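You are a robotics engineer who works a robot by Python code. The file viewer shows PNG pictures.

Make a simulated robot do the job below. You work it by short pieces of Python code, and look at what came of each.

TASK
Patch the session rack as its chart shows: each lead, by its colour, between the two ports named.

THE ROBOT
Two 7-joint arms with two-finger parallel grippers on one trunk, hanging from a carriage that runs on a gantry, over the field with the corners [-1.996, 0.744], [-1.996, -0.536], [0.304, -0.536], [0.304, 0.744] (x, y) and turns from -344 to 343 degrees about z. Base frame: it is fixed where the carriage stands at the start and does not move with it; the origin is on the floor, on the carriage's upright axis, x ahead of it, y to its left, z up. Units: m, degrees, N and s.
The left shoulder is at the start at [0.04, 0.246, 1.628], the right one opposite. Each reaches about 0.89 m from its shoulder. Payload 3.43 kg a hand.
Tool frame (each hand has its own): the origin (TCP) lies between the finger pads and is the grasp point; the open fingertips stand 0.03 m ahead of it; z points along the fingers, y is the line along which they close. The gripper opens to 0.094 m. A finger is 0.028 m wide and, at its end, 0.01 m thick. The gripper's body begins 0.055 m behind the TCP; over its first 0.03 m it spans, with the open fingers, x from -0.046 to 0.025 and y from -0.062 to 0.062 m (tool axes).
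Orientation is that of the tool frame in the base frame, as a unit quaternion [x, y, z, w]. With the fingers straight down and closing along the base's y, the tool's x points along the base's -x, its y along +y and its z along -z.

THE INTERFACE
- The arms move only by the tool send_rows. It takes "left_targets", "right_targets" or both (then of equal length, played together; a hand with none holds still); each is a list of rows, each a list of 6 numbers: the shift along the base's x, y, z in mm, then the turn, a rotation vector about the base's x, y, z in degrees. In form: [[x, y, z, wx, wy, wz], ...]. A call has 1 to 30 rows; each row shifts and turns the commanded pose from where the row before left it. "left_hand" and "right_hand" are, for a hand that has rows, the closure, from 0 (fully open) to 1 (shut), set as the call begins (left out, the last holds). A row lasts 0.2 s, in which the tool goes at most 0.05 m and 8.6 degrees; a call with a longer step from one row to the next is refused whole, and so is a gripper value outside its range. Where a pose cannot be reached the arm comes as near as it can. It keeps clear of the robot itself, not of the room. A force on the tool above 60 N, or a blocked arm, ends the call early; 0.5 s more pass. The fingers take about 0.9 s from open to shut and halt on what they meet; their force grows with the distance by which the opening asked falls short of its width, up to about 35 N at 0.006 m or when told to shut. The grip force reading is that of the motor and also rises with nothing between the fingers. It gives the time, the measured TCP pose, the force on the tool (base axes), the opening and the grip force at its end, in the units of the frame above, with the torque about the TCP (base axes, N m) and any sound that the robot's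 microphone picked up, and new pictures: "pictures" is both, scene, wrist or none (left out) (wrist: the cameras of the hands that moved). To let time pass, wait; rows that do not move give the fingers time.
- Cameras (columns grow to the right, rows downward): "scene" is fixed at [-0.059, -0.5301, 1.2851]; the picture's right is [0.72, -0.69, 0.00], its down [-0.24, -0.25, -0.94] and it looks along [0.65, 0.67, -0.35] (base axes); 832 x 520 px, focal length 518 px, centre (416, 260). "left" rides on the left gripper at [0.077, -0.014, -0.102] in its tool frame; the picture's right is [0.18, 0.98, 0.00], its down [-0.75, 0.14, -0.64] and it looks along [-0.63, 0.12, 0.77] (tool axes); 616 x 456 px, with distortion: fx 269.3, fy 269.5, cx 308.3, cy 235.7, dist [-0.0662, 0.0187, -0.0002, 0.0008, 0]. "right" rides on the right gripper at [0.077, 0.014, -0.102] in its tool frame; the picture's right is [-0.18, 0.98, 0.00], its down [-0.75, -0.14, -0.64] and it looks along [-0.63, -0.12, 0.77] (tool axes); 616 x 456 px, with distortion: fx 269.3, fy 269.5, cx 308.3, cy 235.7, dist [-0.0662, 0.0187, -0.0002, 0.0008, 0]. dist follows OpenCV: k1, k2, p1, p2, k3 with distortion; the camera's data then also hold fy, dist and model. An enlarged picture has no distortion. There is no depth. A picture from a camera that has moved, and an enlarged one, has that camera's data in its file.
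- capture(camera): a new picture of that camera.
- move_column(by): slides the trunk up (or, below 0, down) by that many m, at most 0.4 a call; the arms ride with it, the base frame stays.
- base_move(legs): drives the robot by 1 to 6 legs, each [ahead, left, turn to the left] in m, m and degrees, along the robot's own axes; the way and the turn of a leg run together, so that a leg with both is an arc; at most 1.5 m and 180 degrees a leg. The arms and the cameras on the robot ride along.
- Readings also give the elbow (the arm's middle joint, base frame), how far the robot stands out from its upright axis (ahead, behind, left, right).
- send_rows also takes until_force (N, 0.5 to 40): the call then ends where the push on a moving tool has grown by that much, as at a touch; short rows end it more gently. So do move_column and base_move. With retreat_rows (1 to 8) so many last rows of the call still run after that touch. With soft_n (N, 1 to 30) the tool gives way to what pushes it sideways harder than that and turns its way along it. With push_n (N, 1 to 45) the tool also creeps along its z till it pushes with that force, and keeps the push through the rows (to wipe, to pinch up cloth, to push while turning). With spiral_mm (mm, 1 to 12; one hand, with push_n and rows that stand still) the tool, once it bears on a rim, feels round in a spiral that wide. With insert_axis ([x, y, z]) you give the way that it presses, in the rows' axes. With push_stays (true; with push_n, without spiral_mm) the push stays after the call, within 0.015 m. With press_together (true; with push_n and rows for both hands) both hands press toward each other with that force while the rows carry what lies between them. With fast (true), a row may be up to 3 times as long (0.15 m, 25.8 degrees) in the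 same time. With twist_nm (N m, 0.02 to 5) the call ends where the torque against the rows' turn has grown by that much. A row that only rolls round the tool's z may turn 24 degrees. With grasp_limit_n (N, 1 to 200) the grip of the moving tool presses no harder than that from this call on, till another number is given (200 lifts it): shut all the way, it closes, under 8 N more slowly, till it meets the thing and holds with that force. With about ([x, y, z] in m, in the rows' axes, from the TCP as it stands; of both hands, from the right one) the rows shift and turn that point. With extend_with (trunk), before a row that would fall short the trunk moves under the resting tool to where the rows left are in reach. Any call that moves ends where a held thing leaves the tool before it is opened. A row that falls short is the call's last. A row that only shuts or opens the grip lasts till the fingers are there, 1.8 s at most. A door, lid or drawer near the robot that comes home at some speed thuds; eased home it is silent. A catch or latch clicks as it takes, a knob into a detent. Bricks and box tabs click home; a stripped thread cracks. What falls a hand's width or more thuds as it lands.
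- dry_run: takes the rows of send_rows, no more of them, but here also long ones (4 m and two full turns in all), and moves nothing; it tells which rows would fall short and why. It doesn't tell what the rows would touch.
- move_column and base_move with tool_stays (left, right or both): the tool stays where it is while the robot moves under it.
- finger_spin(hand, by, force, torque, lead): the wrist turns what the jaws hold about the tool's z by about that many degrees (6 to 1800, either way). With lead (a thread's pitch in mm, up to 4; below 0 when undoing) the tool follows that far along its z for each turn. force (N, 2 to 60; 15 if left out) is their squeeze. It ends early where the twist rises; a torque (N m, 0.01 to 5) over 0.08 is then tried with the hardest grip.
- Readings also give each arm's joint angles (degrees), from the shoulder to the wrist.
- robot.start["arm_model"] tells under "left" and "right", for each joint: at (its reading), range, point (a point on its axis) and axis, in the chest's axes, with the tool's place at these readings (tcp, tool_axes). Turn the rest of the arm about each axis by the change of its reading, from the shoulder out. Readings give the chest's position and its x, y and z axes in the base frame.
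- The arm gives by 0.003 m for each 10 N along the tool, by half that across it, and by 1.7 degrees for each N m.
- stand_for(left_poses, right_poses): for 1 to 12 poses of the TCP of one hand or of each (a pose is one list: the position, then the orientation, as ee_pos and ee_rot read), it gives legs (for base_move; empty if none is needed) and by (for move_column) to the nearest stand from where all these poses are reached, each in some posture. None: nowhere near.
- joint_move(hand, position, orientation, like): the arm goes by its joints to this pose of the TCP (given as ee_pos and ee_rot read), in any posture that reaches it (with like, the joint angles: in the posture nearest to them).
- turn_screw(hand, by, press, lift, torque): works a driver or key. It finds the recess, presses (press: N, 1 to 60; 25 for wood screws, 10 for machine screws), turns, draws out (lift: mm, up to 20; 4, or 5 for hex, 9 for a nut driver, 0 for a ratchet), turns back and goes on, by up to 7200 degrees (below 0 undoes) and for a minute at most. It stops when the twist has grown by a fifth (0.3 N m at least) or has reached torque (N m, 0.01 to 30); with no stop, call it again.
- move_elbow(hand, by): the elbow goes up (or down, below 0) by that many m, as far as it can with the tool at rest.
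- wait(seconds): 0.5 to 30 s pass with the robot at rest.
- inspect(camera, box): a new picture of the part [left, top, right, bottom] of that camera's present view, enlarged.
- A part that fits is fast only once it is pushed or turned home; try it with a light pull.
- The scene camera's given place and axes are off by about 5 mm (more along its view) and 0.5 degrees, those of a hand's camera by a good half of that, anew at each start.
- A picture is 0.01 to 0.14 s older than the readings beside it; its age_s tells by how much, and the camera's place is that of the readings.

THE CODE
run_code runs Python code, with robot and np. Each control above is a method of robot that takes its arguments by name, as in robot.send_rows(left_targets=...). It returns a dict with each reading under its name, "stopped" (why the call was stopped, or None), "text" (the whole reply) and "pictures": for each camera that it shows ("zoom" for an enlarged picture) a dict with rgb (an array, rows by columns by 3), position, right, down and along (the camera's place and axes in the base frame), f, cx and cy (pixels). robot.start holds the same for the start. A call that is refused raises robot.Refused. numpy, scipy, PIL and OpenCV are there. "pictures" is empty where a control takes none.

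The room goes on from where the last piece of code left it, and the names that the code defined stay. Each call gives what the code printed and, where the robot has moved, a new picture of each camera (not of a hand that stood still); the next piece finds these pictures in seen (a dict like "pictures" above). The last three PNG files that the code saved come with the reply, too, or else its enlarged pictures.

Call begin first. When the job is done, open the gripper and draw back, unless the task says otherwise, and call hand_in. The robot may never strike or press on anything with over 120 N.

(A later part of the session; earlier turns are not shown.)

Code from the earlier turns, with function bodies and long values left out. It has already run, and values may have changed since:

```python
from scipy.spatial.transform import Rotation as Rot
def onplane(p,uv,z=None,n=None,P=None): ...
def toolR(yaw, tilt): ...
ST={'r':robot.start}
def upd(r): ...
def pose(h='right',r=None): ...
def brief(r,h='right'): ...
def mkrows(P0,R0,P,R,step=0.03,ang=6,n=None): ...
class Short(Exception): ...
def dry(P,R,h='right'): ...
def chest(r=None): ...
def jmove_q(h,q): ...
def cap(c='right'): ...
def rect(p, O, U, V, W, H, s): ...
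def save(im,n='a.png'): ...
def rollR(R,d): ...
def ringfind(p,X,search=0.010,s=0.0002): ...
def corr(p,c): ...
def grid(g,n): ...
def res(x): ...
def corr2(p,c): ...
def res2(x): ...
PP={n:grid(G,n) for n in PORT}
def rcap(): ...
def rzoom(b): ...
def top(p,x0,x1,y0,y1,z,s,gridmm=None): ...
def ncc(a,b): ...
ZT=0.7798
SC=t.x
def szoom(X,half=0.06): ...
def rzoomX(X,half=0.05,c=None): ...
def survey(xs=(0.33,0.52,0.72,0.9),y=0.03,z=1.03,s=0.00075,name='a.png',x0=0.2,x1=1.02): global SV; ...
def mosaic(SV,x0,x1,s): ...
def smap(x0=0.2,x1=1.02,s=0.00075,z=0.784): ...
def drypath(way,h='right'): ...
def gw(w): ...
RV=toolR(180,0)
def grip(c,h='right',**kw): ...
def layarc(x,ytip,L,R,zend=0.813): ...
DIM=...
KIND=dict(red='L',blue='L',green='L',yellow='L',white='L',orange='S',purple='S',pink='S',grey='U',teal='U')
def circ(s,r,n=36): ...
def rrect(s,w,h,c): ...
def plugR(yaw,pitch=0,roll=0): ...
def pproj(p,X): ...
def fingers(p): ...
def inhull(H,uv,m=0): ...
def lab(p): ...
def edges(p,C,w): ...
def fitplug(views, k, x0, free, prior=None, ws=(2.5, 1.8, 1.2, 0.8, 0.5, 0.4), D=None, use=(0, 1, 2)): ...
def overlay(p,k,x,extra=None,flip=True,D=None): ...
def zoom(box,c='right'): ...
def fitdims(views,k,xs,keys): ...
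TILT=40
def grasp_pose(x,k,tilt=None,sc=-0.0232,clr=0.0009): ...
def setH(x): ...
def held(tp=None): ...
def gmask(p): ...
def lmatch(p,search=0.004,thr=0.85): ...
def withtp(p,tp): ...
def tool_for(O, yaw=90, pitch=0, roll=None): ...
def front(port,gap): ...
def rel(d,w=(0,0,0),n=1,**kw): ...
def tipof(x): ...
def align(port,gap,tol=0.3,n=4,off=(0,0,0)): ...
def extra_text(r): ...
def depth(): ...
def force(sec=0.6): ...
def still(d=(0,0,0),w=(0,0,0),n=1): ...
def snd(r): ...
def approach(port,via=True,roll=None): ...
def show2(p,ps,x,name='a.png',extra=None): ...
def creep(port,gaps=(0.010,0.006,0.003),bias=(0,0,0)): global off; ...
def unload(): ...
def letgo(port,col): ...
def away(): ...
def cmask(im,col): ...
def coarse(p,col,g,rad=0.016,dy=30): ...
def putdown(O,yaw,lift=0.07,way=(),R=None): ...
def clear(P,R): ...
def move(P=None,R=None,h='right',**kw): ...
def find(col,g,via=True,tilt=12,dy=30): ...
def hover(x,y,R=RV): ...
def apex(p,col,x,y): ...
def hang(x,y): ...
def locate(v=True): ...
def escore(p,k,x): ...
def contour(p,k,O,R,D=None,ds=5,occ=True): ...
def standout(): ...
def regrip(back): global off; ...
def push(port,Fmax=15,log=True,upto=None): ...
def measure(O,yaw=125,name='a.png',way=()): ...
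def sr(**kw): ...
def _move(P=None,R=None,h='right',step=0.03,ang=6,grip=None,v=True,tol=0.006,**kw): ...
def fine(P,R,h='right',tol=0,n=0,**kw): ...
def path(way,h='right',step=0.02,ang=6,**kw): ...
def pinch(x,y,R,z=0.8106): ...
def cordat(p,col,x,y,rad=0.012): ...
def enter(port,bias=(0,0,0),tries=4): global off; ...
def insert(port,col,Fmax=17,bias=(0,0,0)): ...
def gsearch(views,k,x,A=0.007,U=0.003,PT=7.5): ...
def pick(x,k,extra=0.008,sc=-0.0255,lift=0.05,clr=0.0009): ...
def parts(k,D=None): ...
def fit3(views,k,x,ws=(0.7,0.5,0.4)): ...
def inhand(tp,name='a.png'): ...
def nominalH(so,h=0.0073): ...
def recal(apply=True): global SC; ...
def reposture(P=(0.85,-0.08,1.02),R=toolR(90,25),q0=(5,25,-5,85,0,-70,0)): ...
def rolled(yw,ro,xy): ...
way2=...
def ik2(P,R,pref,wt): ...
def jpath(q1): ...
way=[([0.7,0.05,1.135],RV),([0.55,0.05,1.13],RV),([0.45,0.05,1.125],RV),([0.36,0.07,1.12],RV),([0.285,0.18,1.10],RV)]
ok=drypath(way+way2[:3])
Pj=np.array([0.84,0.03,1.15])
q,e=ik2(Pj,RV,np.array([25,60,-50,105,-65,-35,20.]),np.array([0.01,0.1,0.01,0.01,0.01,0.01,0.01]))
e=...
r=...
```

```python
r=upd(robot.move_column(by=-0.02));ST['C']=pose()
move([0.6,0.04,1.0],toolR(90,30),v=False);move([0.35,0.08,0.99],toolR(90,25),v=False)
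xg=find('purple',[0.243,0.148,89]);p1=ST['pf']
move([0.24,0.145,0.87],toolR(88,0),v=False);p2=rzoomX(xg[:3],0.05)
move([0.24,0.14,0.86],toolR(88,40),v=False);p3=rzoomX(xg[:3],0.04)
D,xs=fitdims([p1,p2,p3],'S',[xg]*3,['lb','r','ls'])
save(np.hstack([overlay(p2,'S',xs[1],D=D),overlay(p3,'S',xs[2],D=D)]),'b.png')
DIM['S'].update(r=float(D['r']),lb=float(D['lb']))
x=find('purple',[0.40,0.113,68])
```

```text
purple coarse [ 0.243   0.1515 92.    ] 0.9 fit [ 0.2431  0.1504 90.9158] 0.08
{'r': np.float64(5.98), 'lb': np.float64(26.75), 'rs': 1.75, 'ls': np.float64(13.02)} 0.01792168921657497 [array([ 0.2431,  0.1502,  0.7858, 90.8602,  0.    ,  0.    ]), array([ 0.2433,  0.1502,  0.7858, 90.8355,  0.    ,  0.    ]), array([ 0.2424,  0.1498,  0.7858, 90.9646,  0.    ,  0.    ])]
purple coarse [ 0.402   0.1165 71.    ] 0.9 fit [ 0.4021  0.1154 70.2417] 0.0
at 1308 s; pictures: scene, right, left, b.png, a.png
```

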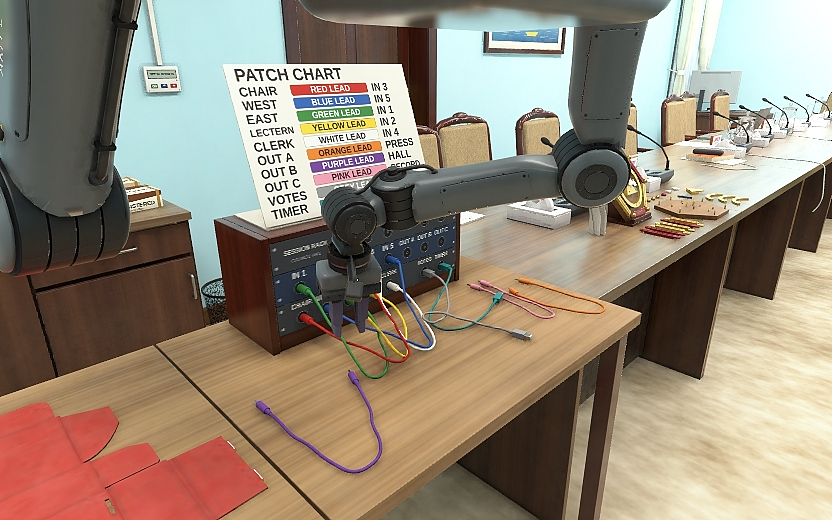

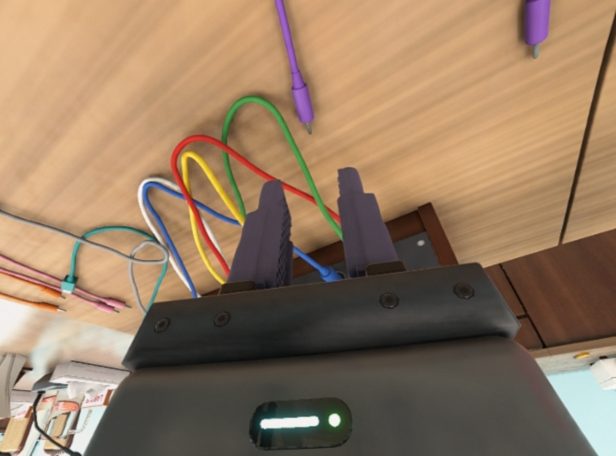

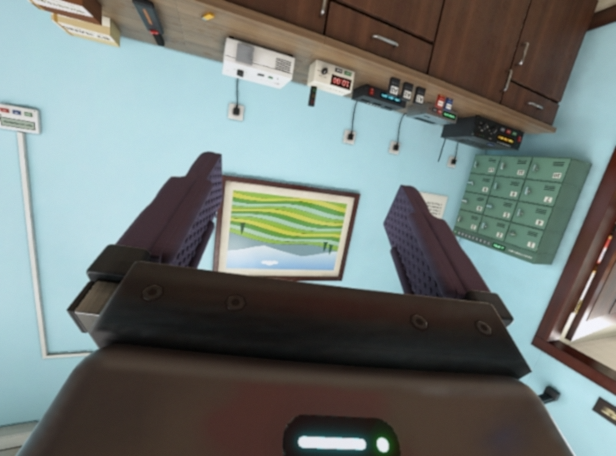

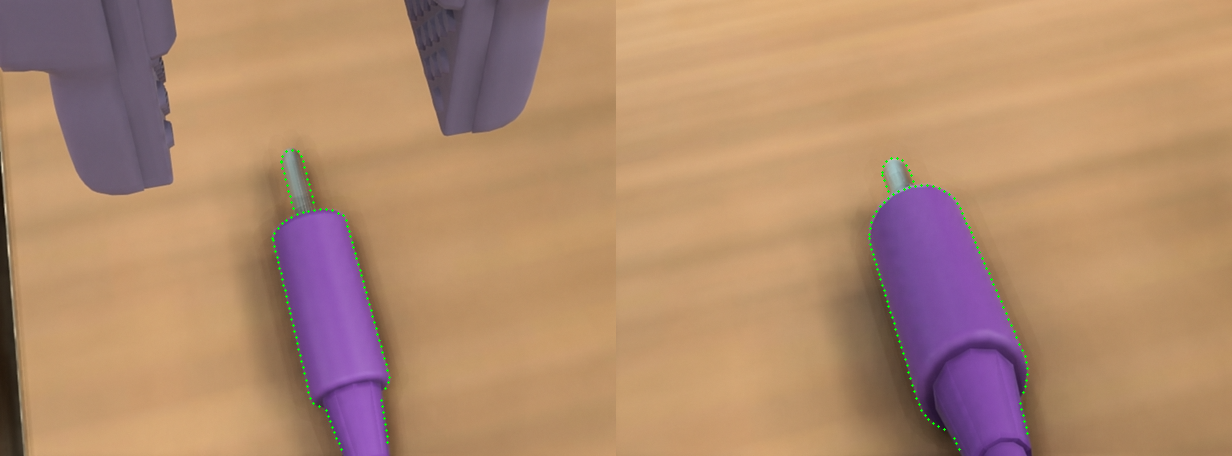

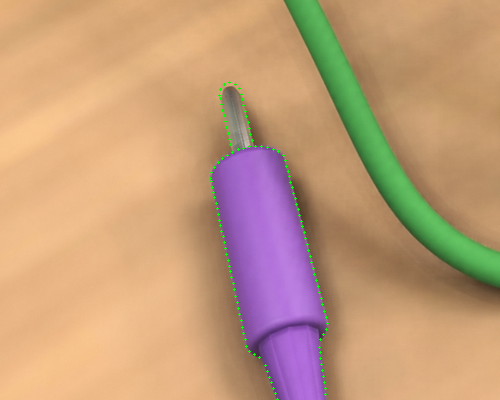

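```python
DIM['S'].update(ls=0.0133,tr=0.95)
pick(x,'S',sc=-0.0255,lift=0.003,clr=0.0005,extra=0.007)
P,R=ST['C'];path([(P+[-0.01,-0.02,0.01],R),(P+[-0.01,-0.03,0.12],R)],step=0.012)
x=measure([0.46,0.14,0.965],yaw=120)
p,ps,tp,x=approach('HALL');show2(p,ps,x,'b.png',[PP['HALL']])
```

```text
refit d [2.7 0.8 0. ] 0.1 0.1
off [ 1.7 -1.3 -0.2] w 0.0101 34.9
loc [49, 1, 31] [-0.04 -0.98  0.31] [ 0.01 -0.05 -0.01] 0.13
inhand score 23.8 0.01 H [21.9 -0.3  7.4] [-0.3  0.2  0. ]
loc [53, 16, 27] [-0.55  0.44 -1.08] [-0.02 -0.06 -0.03] 0.07
at 1325 s; pictures: scene, right, a.png, b.png
```

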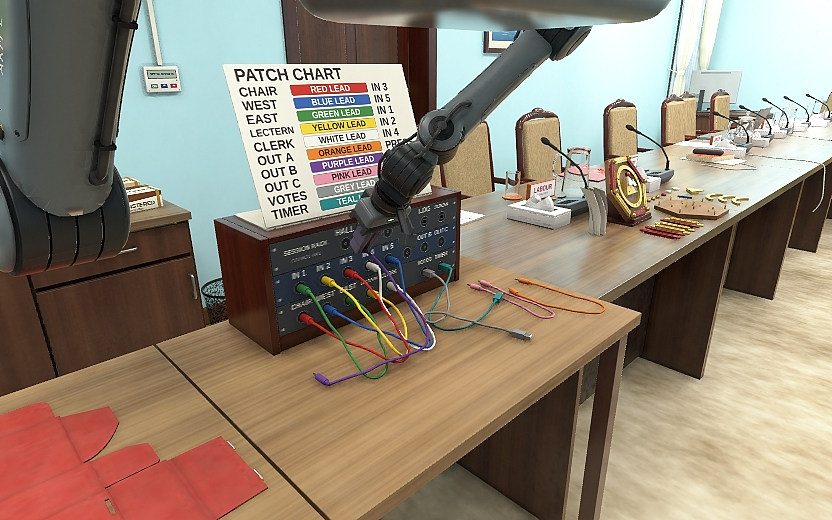

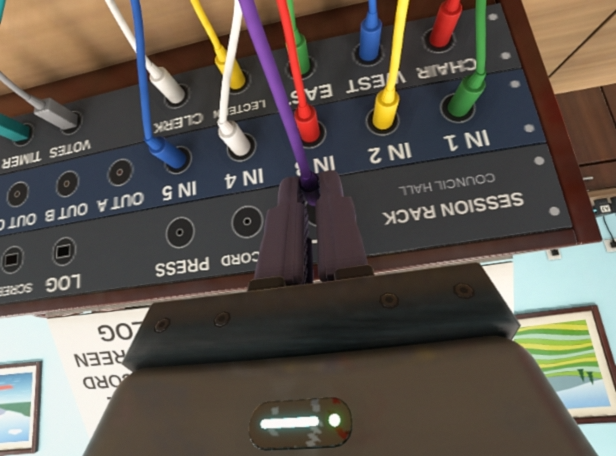

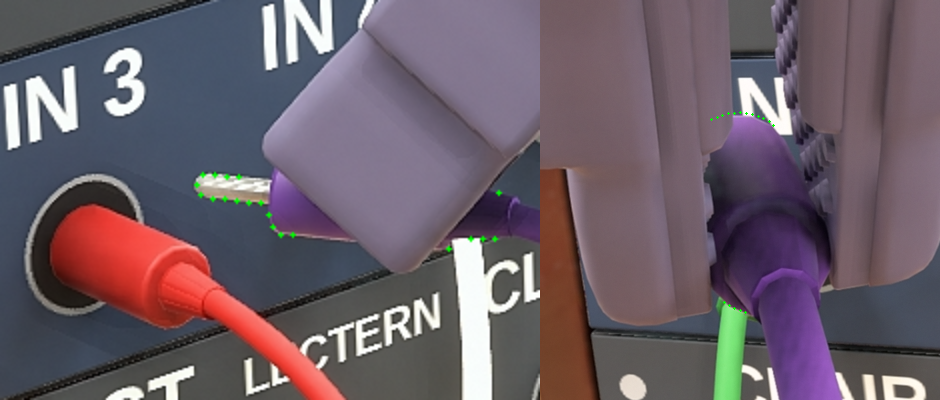

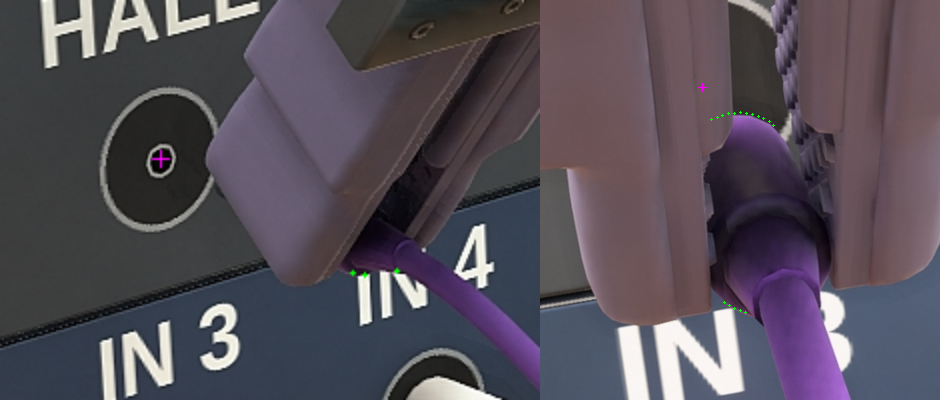

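```python
def insert(port,col,Fmax=16,bias=(0,0,0)):
    save(np.zeros((4,4,3),np.uint8),'c.png')
    if not enter(port,bias):return False
    L=DIM[ST['k']]['ls']*1000;so=standout();snap=False
    if so<21.0:
        upto=L-(21.5-so)-1.5;snap,F=push(port,13,upto=upto)
        if depth()[1]<min(upto-2.5,0.55*L):print('stuck early');unload();return False
        if not snap:regrip(24.5-so)
    if not snap:snap,F=push(port,Fmax)
    if not snap and standout()<23.5 and depth()[1]>0.7*L:
        regrip(25-standout());snap,F=push(port,Fmax)
    if not snap:print('no snap');unload();return False
    unload();letgo(port,col);return True
if insert('HALL','purple'):
    move([0.42,0.08,1.02],toolR(95,30),v=False)
    ps=szoom([0.35,0.14,0.79],0.09);save(ps['rgb'][60:460,166:666],'b.png');print(onplane(corr(seen['scene'],SC),(317,376),z=0.786))
```

```text
pre [-0.16  2.51 -0.61] [89.9 -0.1 -0.1]
entry [-0.2  2.5  0.6] [ 0.9 -3.2  0.2]
(6.1, 0, -4, 0) (8.0, 0, -5, 0) (6.9, 0, -9, 1) (7.6, 0, -11, 0) (7.9, 0, -12, 0) (9.1, 0, -13, 0) (12.6, 0, -9, -2, 'heard: snap') (12.6, 0, -14, 2)
purple HALL seat mm [-0.2  0.5 -0. ] [90.2  0.3]
[0.3553 0.1517 0.786 ]
at 1347 s; pictures: scene, right, c.png, b.png
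```

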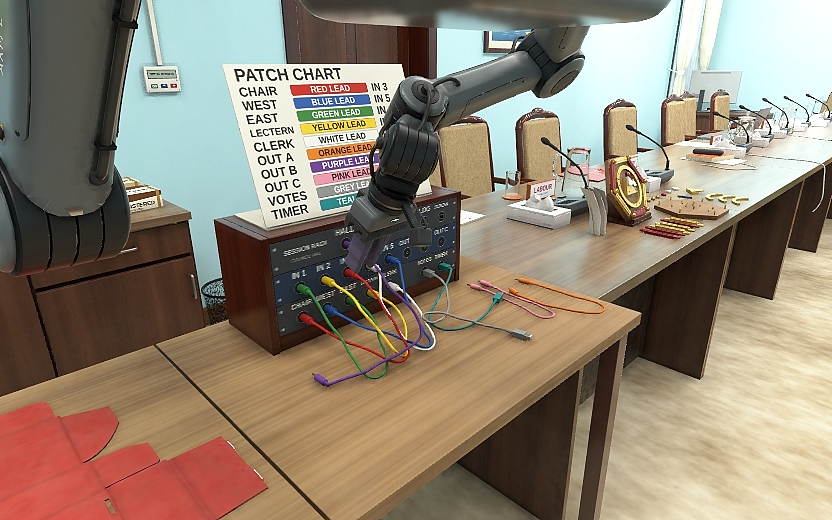

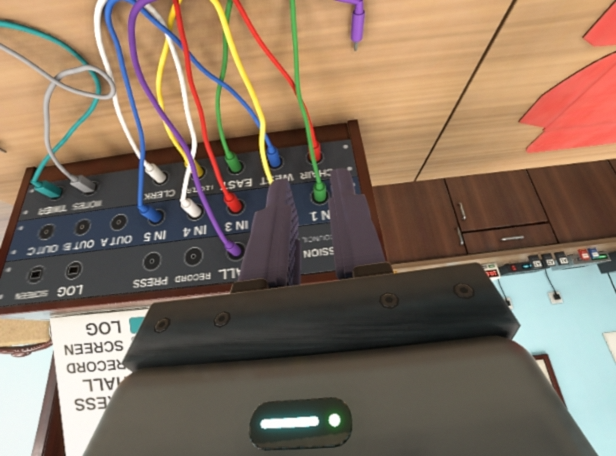

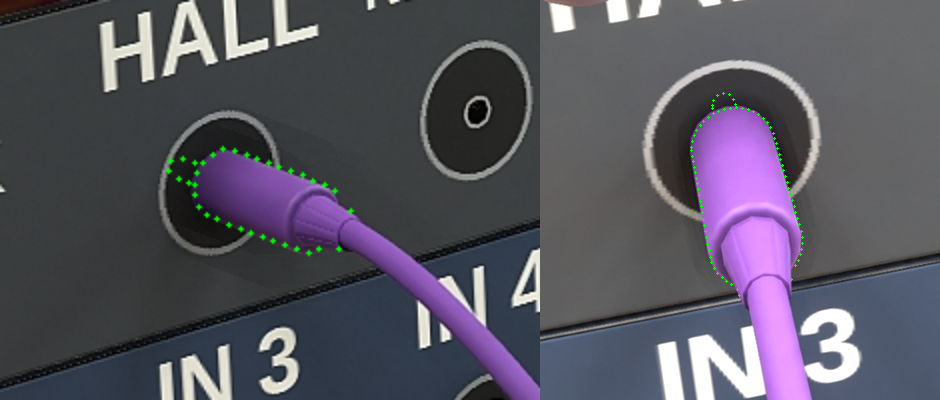

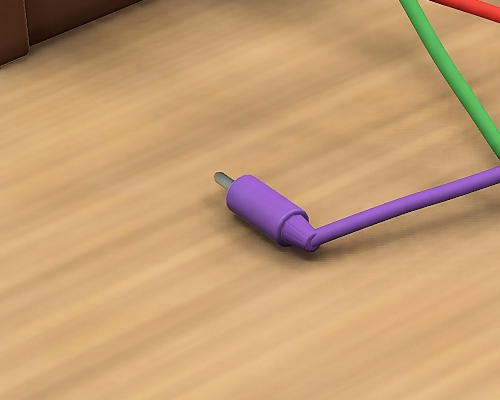

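```python
x=find('purple',[0.355,0.15,90])
pick(x,'S',sc=-0.0255,lift=0.06,clr=0.0005,extra=0.007)
x=measure([0.72,0.14,0.92],yaw=122,way=[tool_for([0.36,0.08,0.94],92),tool_for([0.47,0.03,0.98],100),tool_for([0.62,0.04,0.97],112)])
p,ps,tp,x=approach('OUTB');show2(p,ps,x,'b.png',[PP['OUTB']])
```

```text
purple coarse [ 0.353   0.1535 90.    ] 0.92 fit [ 0.3531  0.1517 90.2698] 0.0
refit d [ 1.7 -0.9  0. ] -0.2 0.06
off [-0.1  0.4  0.1] w 0.0102 34.7
loc [35, 24, 52] [-0.11 -0.41 -0.85] [-0.07 -0.09 -0.01] 0.04
inhand score 21.6 0.01 H [22.7 -0.3  7.1] [-0.3  0.3 -0. ]
loc [14, 30, 18] [-1.13  0.45 -0.77] [-0.07 -0.11 -0.12] 0.04
at 1372 s; pictures: scene, right, a.png, b.png
```

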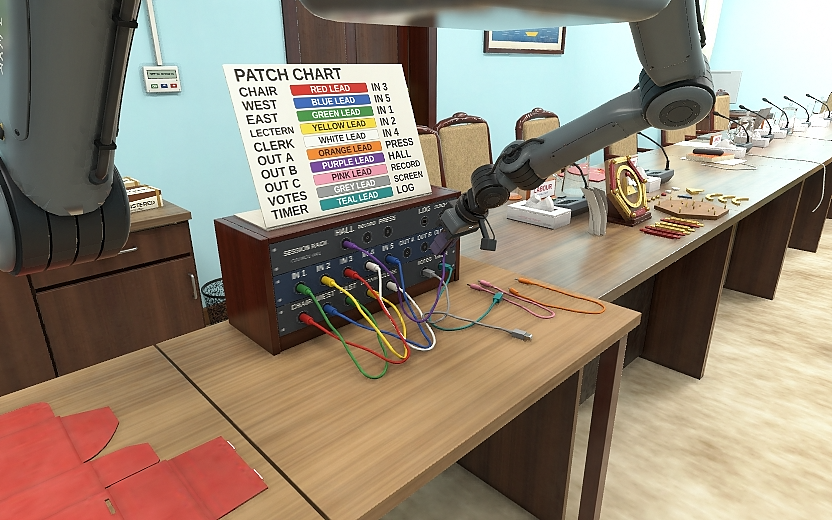

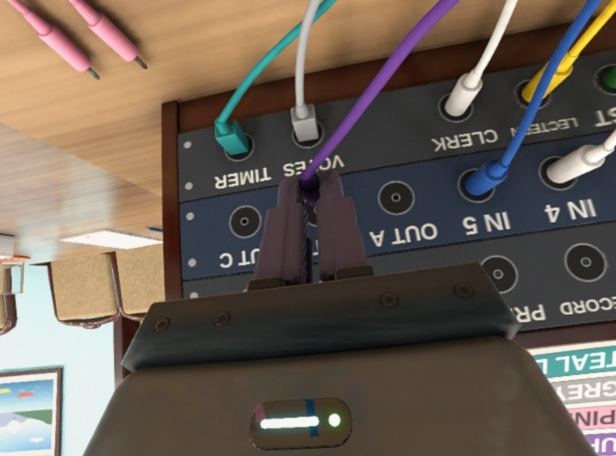

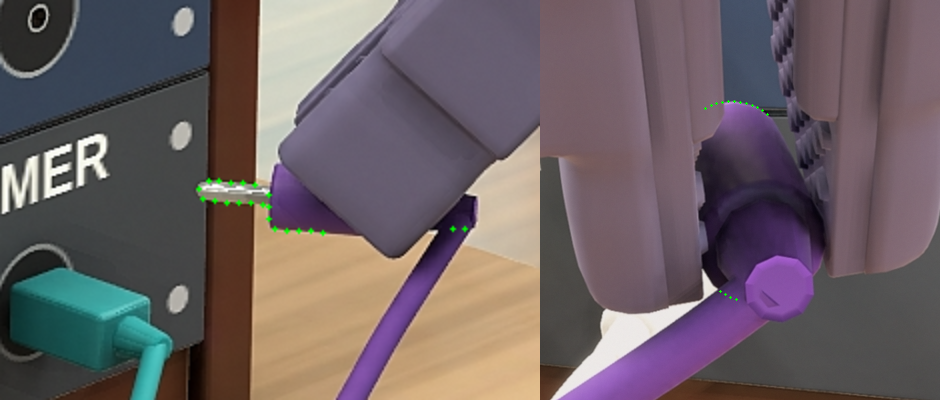

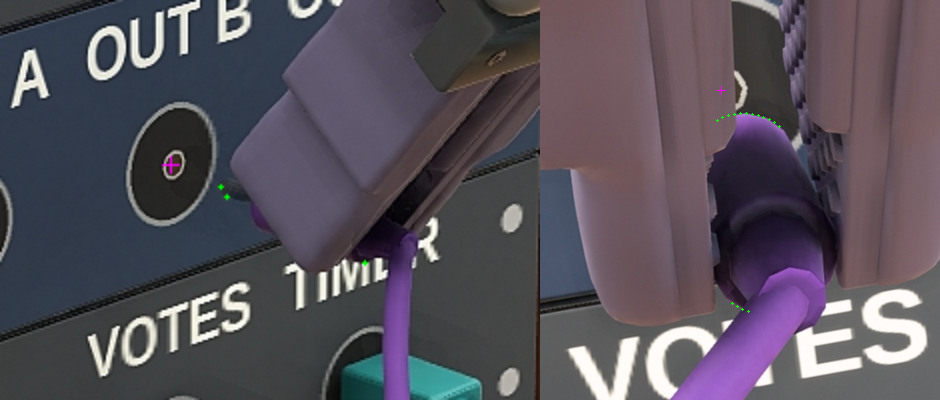

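```python
if insert('OUTB','purple',bias=(0.3,0,0)):
    move([0.80,0.10,1.0],toolR(70,20),v=False)
    R5=toolR(30,10);print(clear(np.array([0.85,0.13,0.90]),R5))
    move([0.85,0.125,0.96],R5,v=False,grip=gw(0.03));move([0.85,0.125,0.90],R5,v=False)
    p1=rzoomX([0.85,0.13,0.788],0.06);ps=szoom([0.85,0.13,0.788],0.07)
    x,sc=coarse(p1,'teal',[0.855,0.133,30]);print(x,sc)
    x[2]=ZT+0.009;x[4]=5
    y=fitplug([p1,ps],'U',x,[0,1,2,3,4,5],ws=(3,2.5,1.8,1.2,0.8,0.5));print(y);y=y[0]
    save(np.hstack([overlay(p1,'U',y)[28:428,58:558],overlay(ps,'U',y)[60:460,166:666]]),'a.png')
```

```text
pre [0.74 3.76 0.17] [90.  -0.1  0.1]
entry [0.2 1.7 0.4] [-0.2 -0.7 -2.3]
entry [0.4 3.6 0.4] [-1.1 -3.3  0.4]
(7.0, -1, -4, 0) (7.0, 0, -5, -3) (8.5, -2, -11, 3) (8.5, 0, -11, 1) (8.7, 0, -13, 0) (12.4, -1, -11, 1) (13.8, -1, -12, 0, 'heard: snap') (13.9, 0, -16, 2)
purple OUTB seat mm [0.2 0.6 0.1] [90.2  0.1]
0.06643117153192463
[ 0.853   0.132   0.7864 21.      0.      0.    ] 0.9169228672981262
(array([ 0.8501,  0.1301,  0.7895, 19.4159,  4.267 ,  1.9115]), 0.005136598873978393, 365)
at 1399 s; pictures: scene, right, c.png, a.png
```

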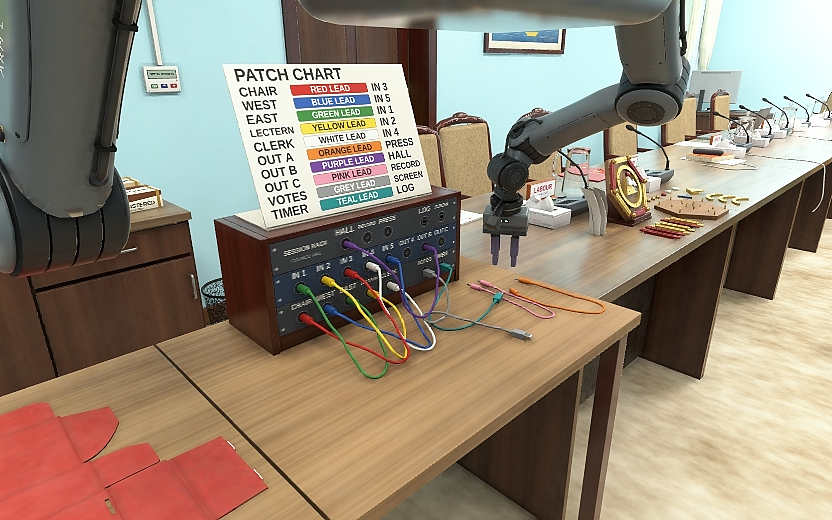

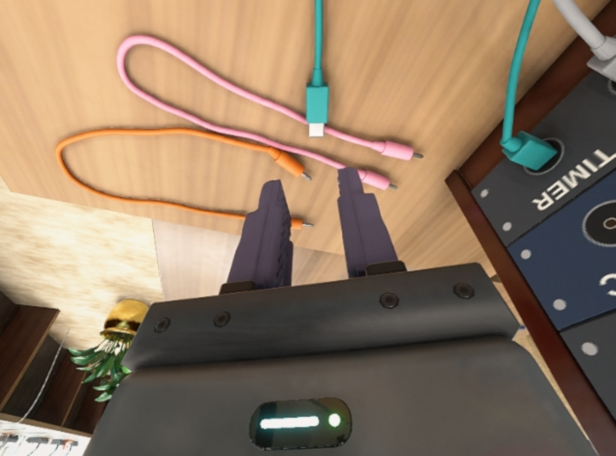

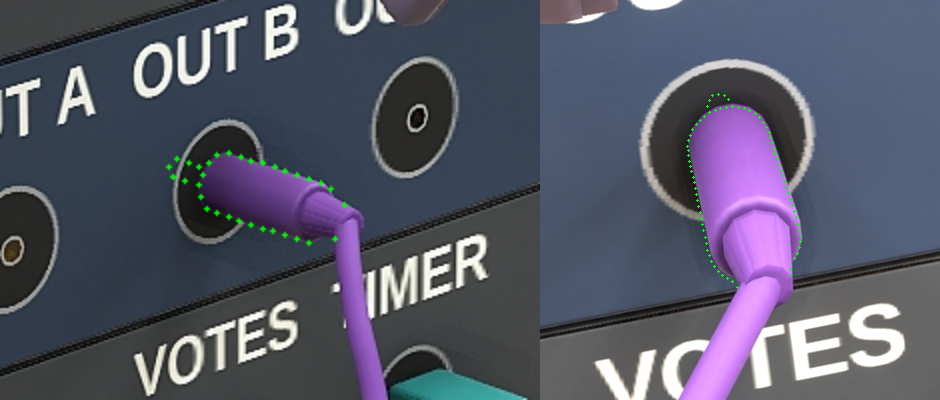

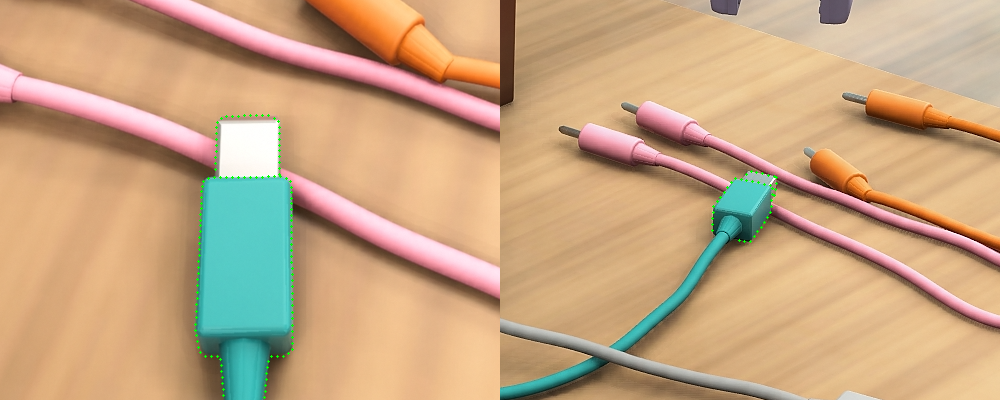

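```python
x=y.copy();x[2]=ZT+0.0085;x[4]=0;x[5]=0
P,R=grasp_pose(x,'U',sc=-0.0255)
if drypath([(P+[0,0,0.06],R),(P,R),(P+[0,0,0.08],R),([0.80,0.10,0.98],toolR(70,40)),([0.76,0.12,1.0],toolR(122,40))]):
    pick(x,'U',sc=-0.0255,lift=0.07,clr=0.0015)
    T=toolR(0,TILT);H=nominalH(0.0235,0.0085);ST['H']=(H[0],H[1]@plugR(0,4))
    x=measure([0.74,0.15,0.955],yaw=122,way=[tool_for([0.82,0.13,0.92],60),tool_for([0.78,0.14,0.95],95)])
    p,ps,tp,x=approach('LOG',roll=0);show2(p,ps,x,'b.png',[PP['LOG']])
```

```text
8 every row is in reach
refit d [-2.2  0.5  0. ] -1.4 0.1
off [0.7 0.6 0.2] w 0.0148 34.6
loc [29, 34, 51] [-0.31 -0.32  0.45] [ 0.02 -0.01 -0.05] 0.04
inhand score 24.7 0.05 H [23.8 -0.3  8.7] [-0.3 -5.   0. ]
loc [11, 24, 27] [-0.53  0.41 -0.74] [-0.13 -0.05 -0.01] 0.04
at 1416 s; pictures: scene, right, a.png, b.png
```

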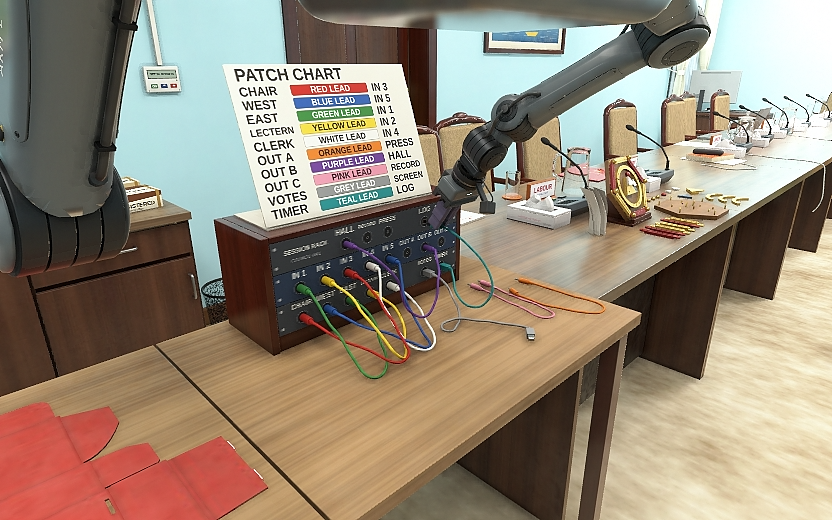

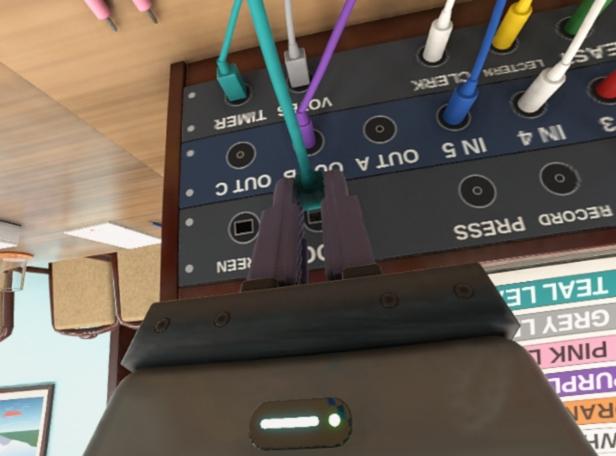

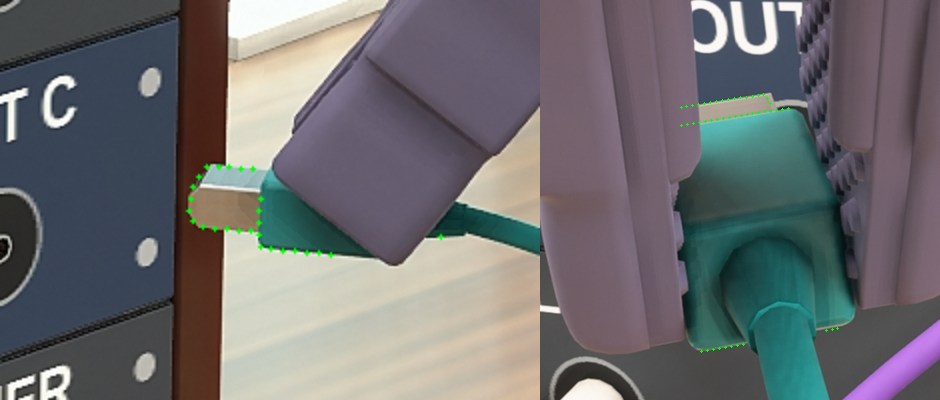

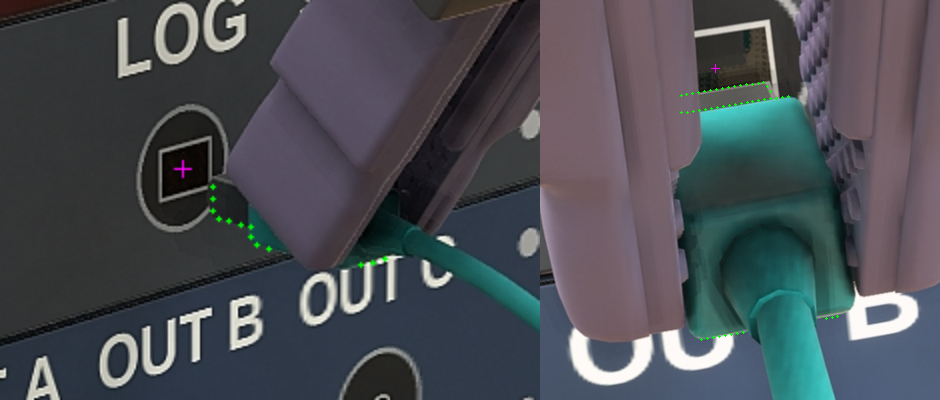

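```python
if insert('LOG','teal',bias=(0.2,0,0)):
    move([0.78,0.10,1.06],toolR(90,35),v=False);move([0.87,0.12,1.02],toolR(90,25),v=False)
    save(zoom([400,190,620,360],'scene')['rgb'],'b.png')
    x=find('pink',[0.888,0.218,88],via=False)
```

```text
pre [ 0.41  3.13 -0.55] [90.2 -0.1  0.3]
entry [-0.1  3.1  0. ] [-0.2 -3.6  1.1]
(4.1, 0, -4, 0) (6.5, 2, -7, 1) (6.0, -1, -8, 2) (6.5, 0, -10, 1) (6.7, 0, -11, 2) (8.4, 1, -13, 1) (10.8, 0, -9, -3, 'heard: snap') (12.4, -1, -11, -1) (12.5, 0, -14, 2)
teal LOG seat mm [ 0.  -0.3 -0.2] [89.7 -0.6]
pink coarse [ 0.8895  0.216  82.    ] 0.44 fit [ 0.889   0.2162 84.5416] 0.0
at 1442 s; pictures: scene, right, c.png, b.png, a.png
```

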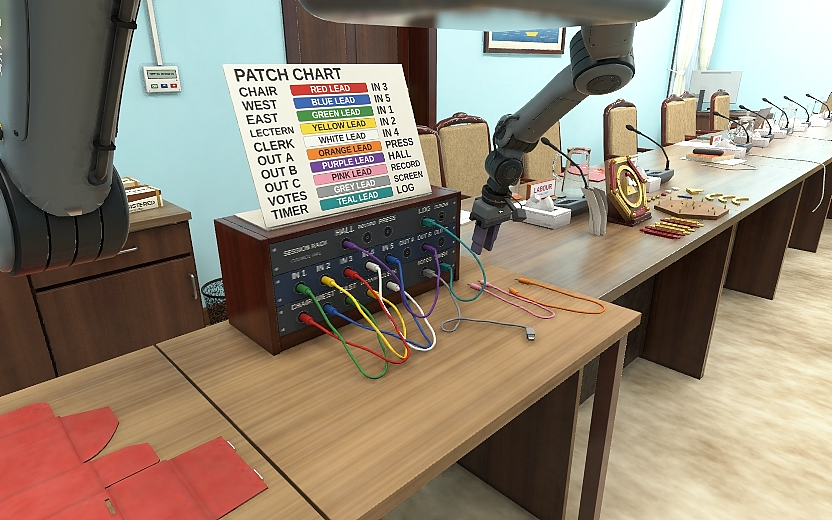

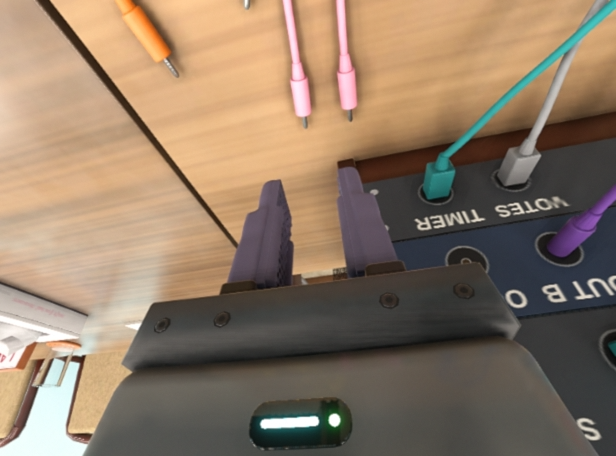

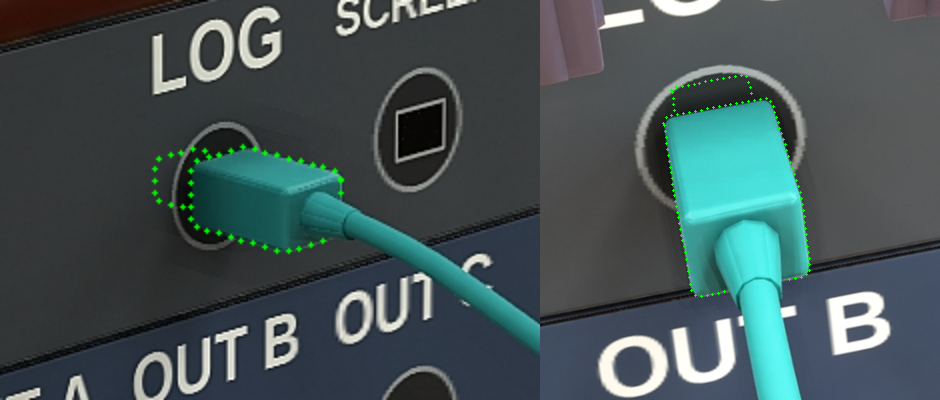

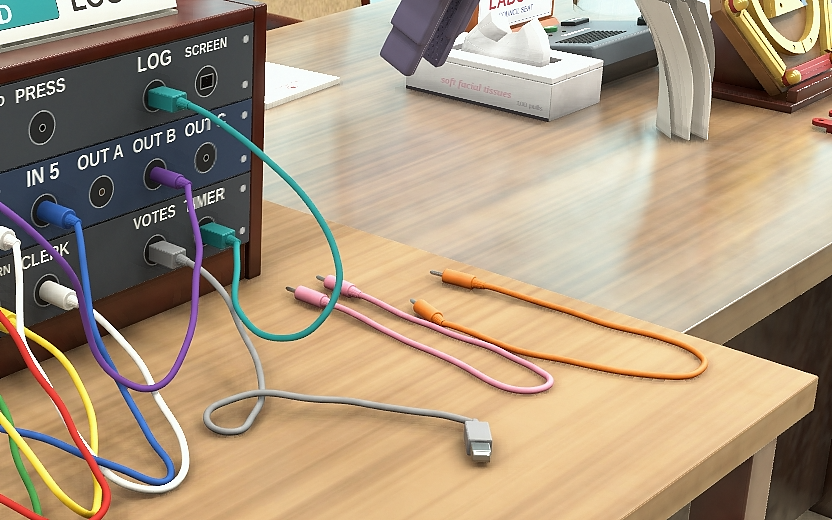

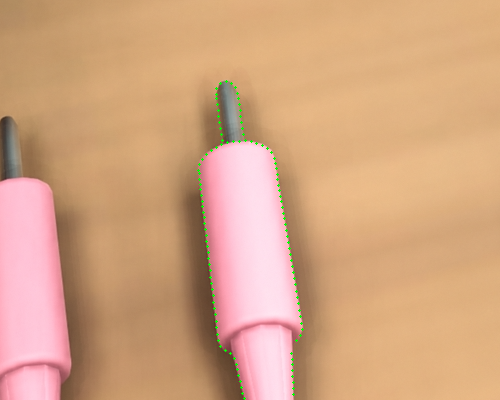

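```python
x=find('pink',[0.857,0.217,87],via=False)
pick(x,'S',sc=-0.0255,lift=0.06,clr=0.0005,extra=0.007)
x=measure([0.83,0.17,0.87],yaw=118)
p,ps,tp,x=approach('OUTC');show2(p,ps,x,'b.png',[PP['OUTC']])
```

```text
pink coarse [ 0.855  0.22  87.   ] 0.48 fit [ 0.8543  0.2199 89.476 ] 0.0
refit d [ 3.7 -1.2  0. ] -0.3 0.11
off [1.2 0.3 0. ] w 0.0103 34.6
loc [0, 30, 2] [-0.84 -0.6   0.76] [ 0.06 -0.02 -0.13] 0.02
inhand score 21.8 0.04 H [23.5 -0.3  7.1] [-0.3  0.3  0. ]
loc [1, 27, 13] [-0.6   0.98 -0.39] [ 0.02 -0.12 -0.12] 0.05
at 1455 s; pictures: scene, right, a.png, b.png
```

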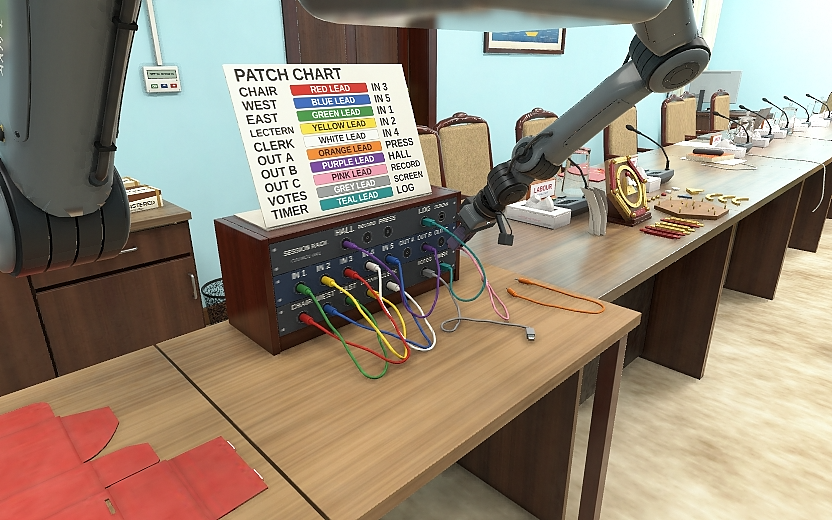

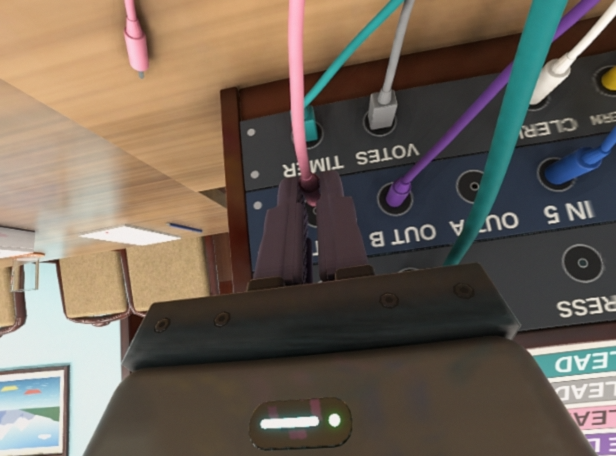

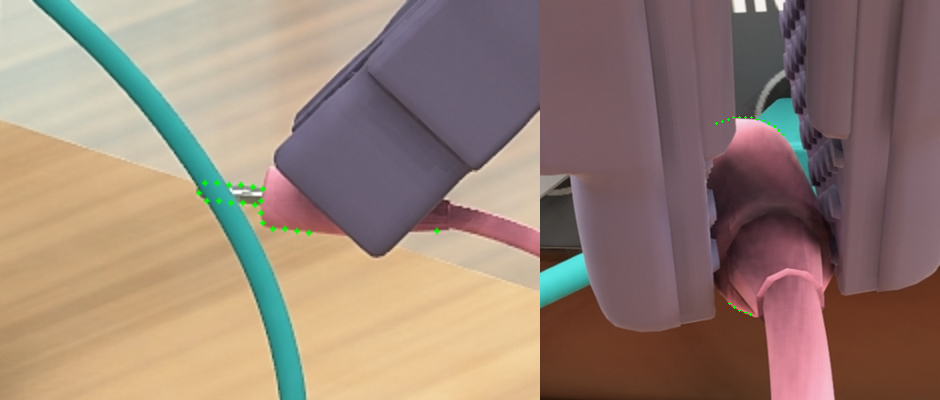

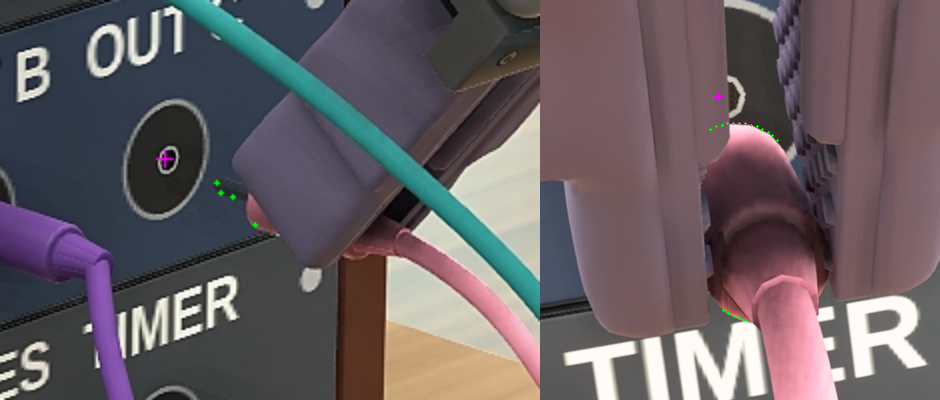

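```python
if insert('OUTC','pink',bias=(0.3,0,0)):
    move([0.86,0.10,1.0],toolR(90,35),v=False);away();save(smap(x0=0.5,s=0.0007),'b.png')
```

```text
pre [-0.82  2.45  0.14] [89.9  0.1  0. ]
entry [0.3 2.6 0.4] [-0.2 -2.2  0.6]
(5.6, -1, -5, -1) (7.3, 0, -4, 0) (9.0, 0, -6, 1) (9.5, 0, -8, 1) (9.3, -1, -10, -1) (9.8, -2, -12, 0) (11.6, 1, -8, -2, 'heard: snap') (14.3, -2, -9, 0) (14.4, -1, -13, 3)
pink OUTC seat mm [0.2 0.5 0.1] [90.3  1. ]
at 1481 s; pictures: scene, right, c.png, b.png
```

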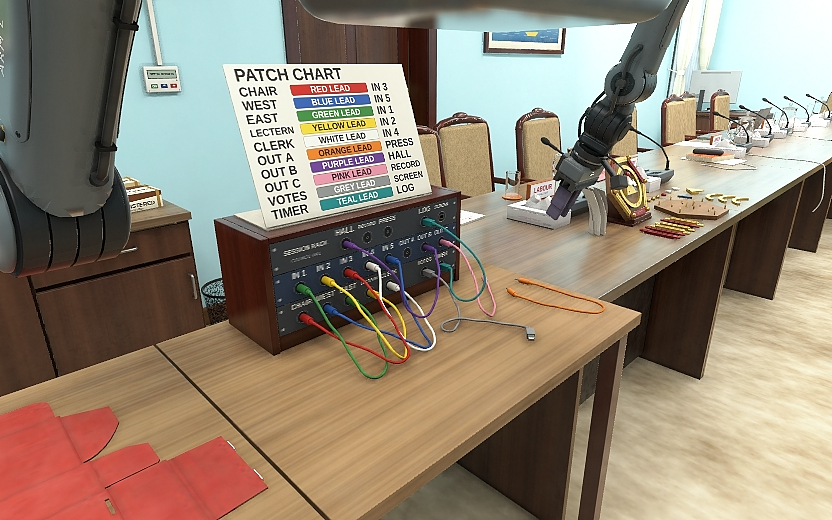

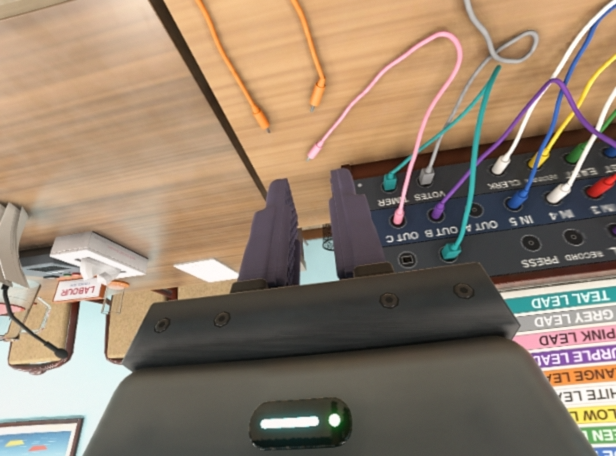

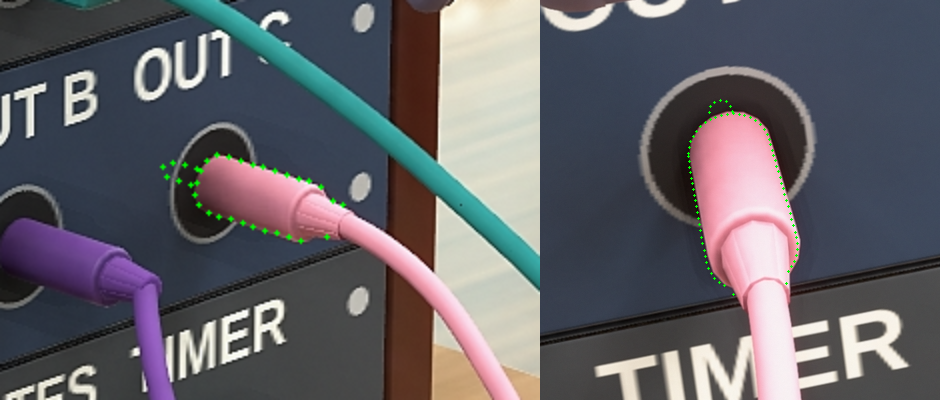

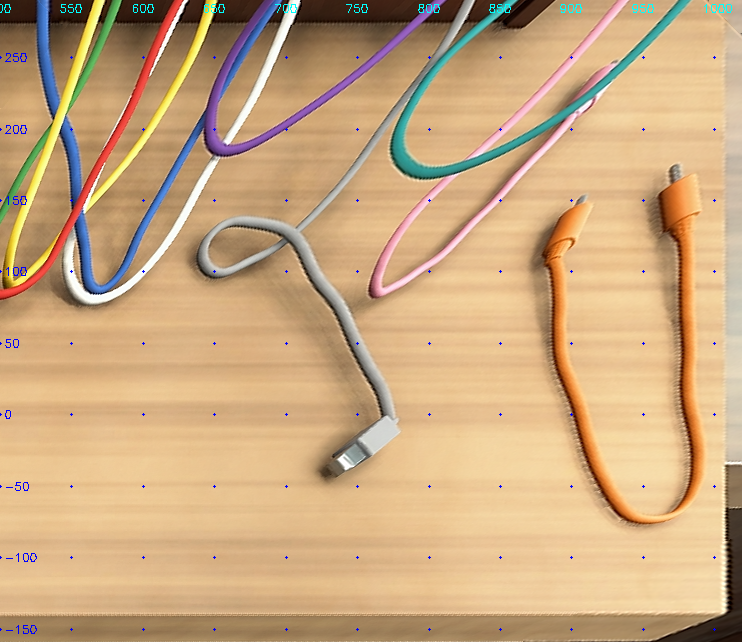

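```python
save(smap(x0=0.5,s=0.0007),'b.png')
print(pose())
```

```text
(array([0.8993, 0.0205, 1.0219]), array([[ 0.0009, -1.    ,  0.0041],
       [-0.9057,  0.0009,  0.4239],
       [-0.4239, -0.0041, -0.9057]]))
at 1481 s; pictures: b.png
```

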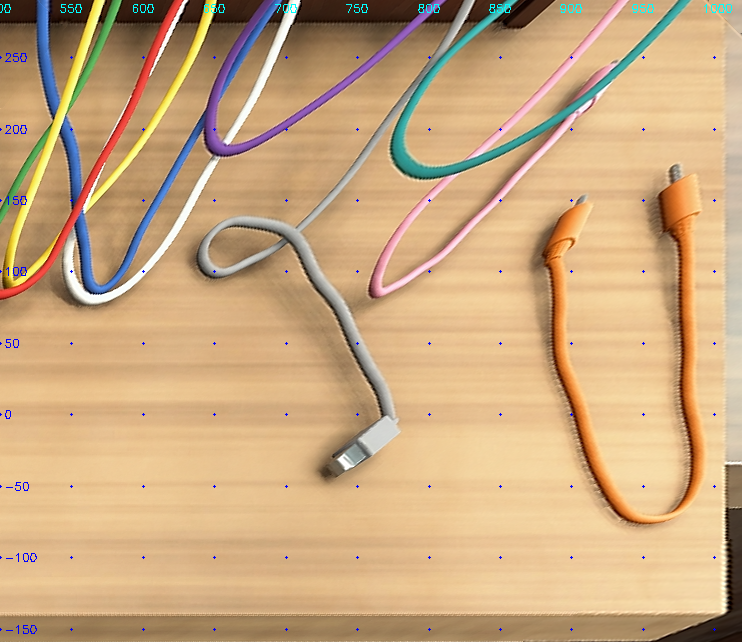

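```python
print(DIM,KIND)
for k,v in PP.items():print(k,np.round(v,4))
r=robot.capture(camera='scene');save(r['pictures']['scene']['rgb'],'a.png')
zoom([380,130,780,380],'scene')
```

```text
{'L': {'r': 0.00745, 'lb': 0.0267, 'rs': 0.003175, 'ls': 0.03}, 'S': {'r': 0.005983170339066211, 'lb': 0.026746262168236327, 'rs': 0.00175, 'ls': 0.0133, 'tr': 0.95}, 'U': {'w': 0.008, 'r': 0.00655, 'lb': 0.0259, 'ws': 0.00585, 'rs': 0.004, 'ls': 0.013}} {'red': 'L', 'blue': 'L', 'green': 'L', 'yellow': 'L', 'white': 'L', 'orange': 'S', 'purple': 'S', 'pink': 'S', 'grey': 'U', 'teal': 'U'}
CHAIR [0.4087 0.2732 0.8398]
WEST [0.4646 0.2732 0.8398]
EAST [0.5206 0.2732 0.8398]
LECTERN [0.5765 0.2733 0.8398]
CLERK [0.6325 0.2733 0.8398]
VOTES [0.7444 0.2733 0.8398]
TIMER [0.8004 0.2733 0.8398]
IN1 [0.4087 0.2732 0.902 ]
IN2 [0.4646 0.2732 0.902 ]
IN3 [0.5206 0.2732 0.902 ]
IN4 [0.5765 0.2733 0.902 ]
IN5 [0.6325 0.2733 0.902 ]
OUTA [0.6885 0.2733 0.902 ]
OUTB [0.7444 0.2733 0.902 ]
OUTC [0.8004 0.2733 0.902 ]
HALL [0.5206 0.2732 0.9641]
RECORD [0.5765 0.2733 0.9641]
PRESS [0.6325 0.2733 0.9641]
LOG [0.7444 0.2733 0.9641]
SCREEN [0.8004 0.2733 0.9641]
at 1481 s; pictures: a.png
```

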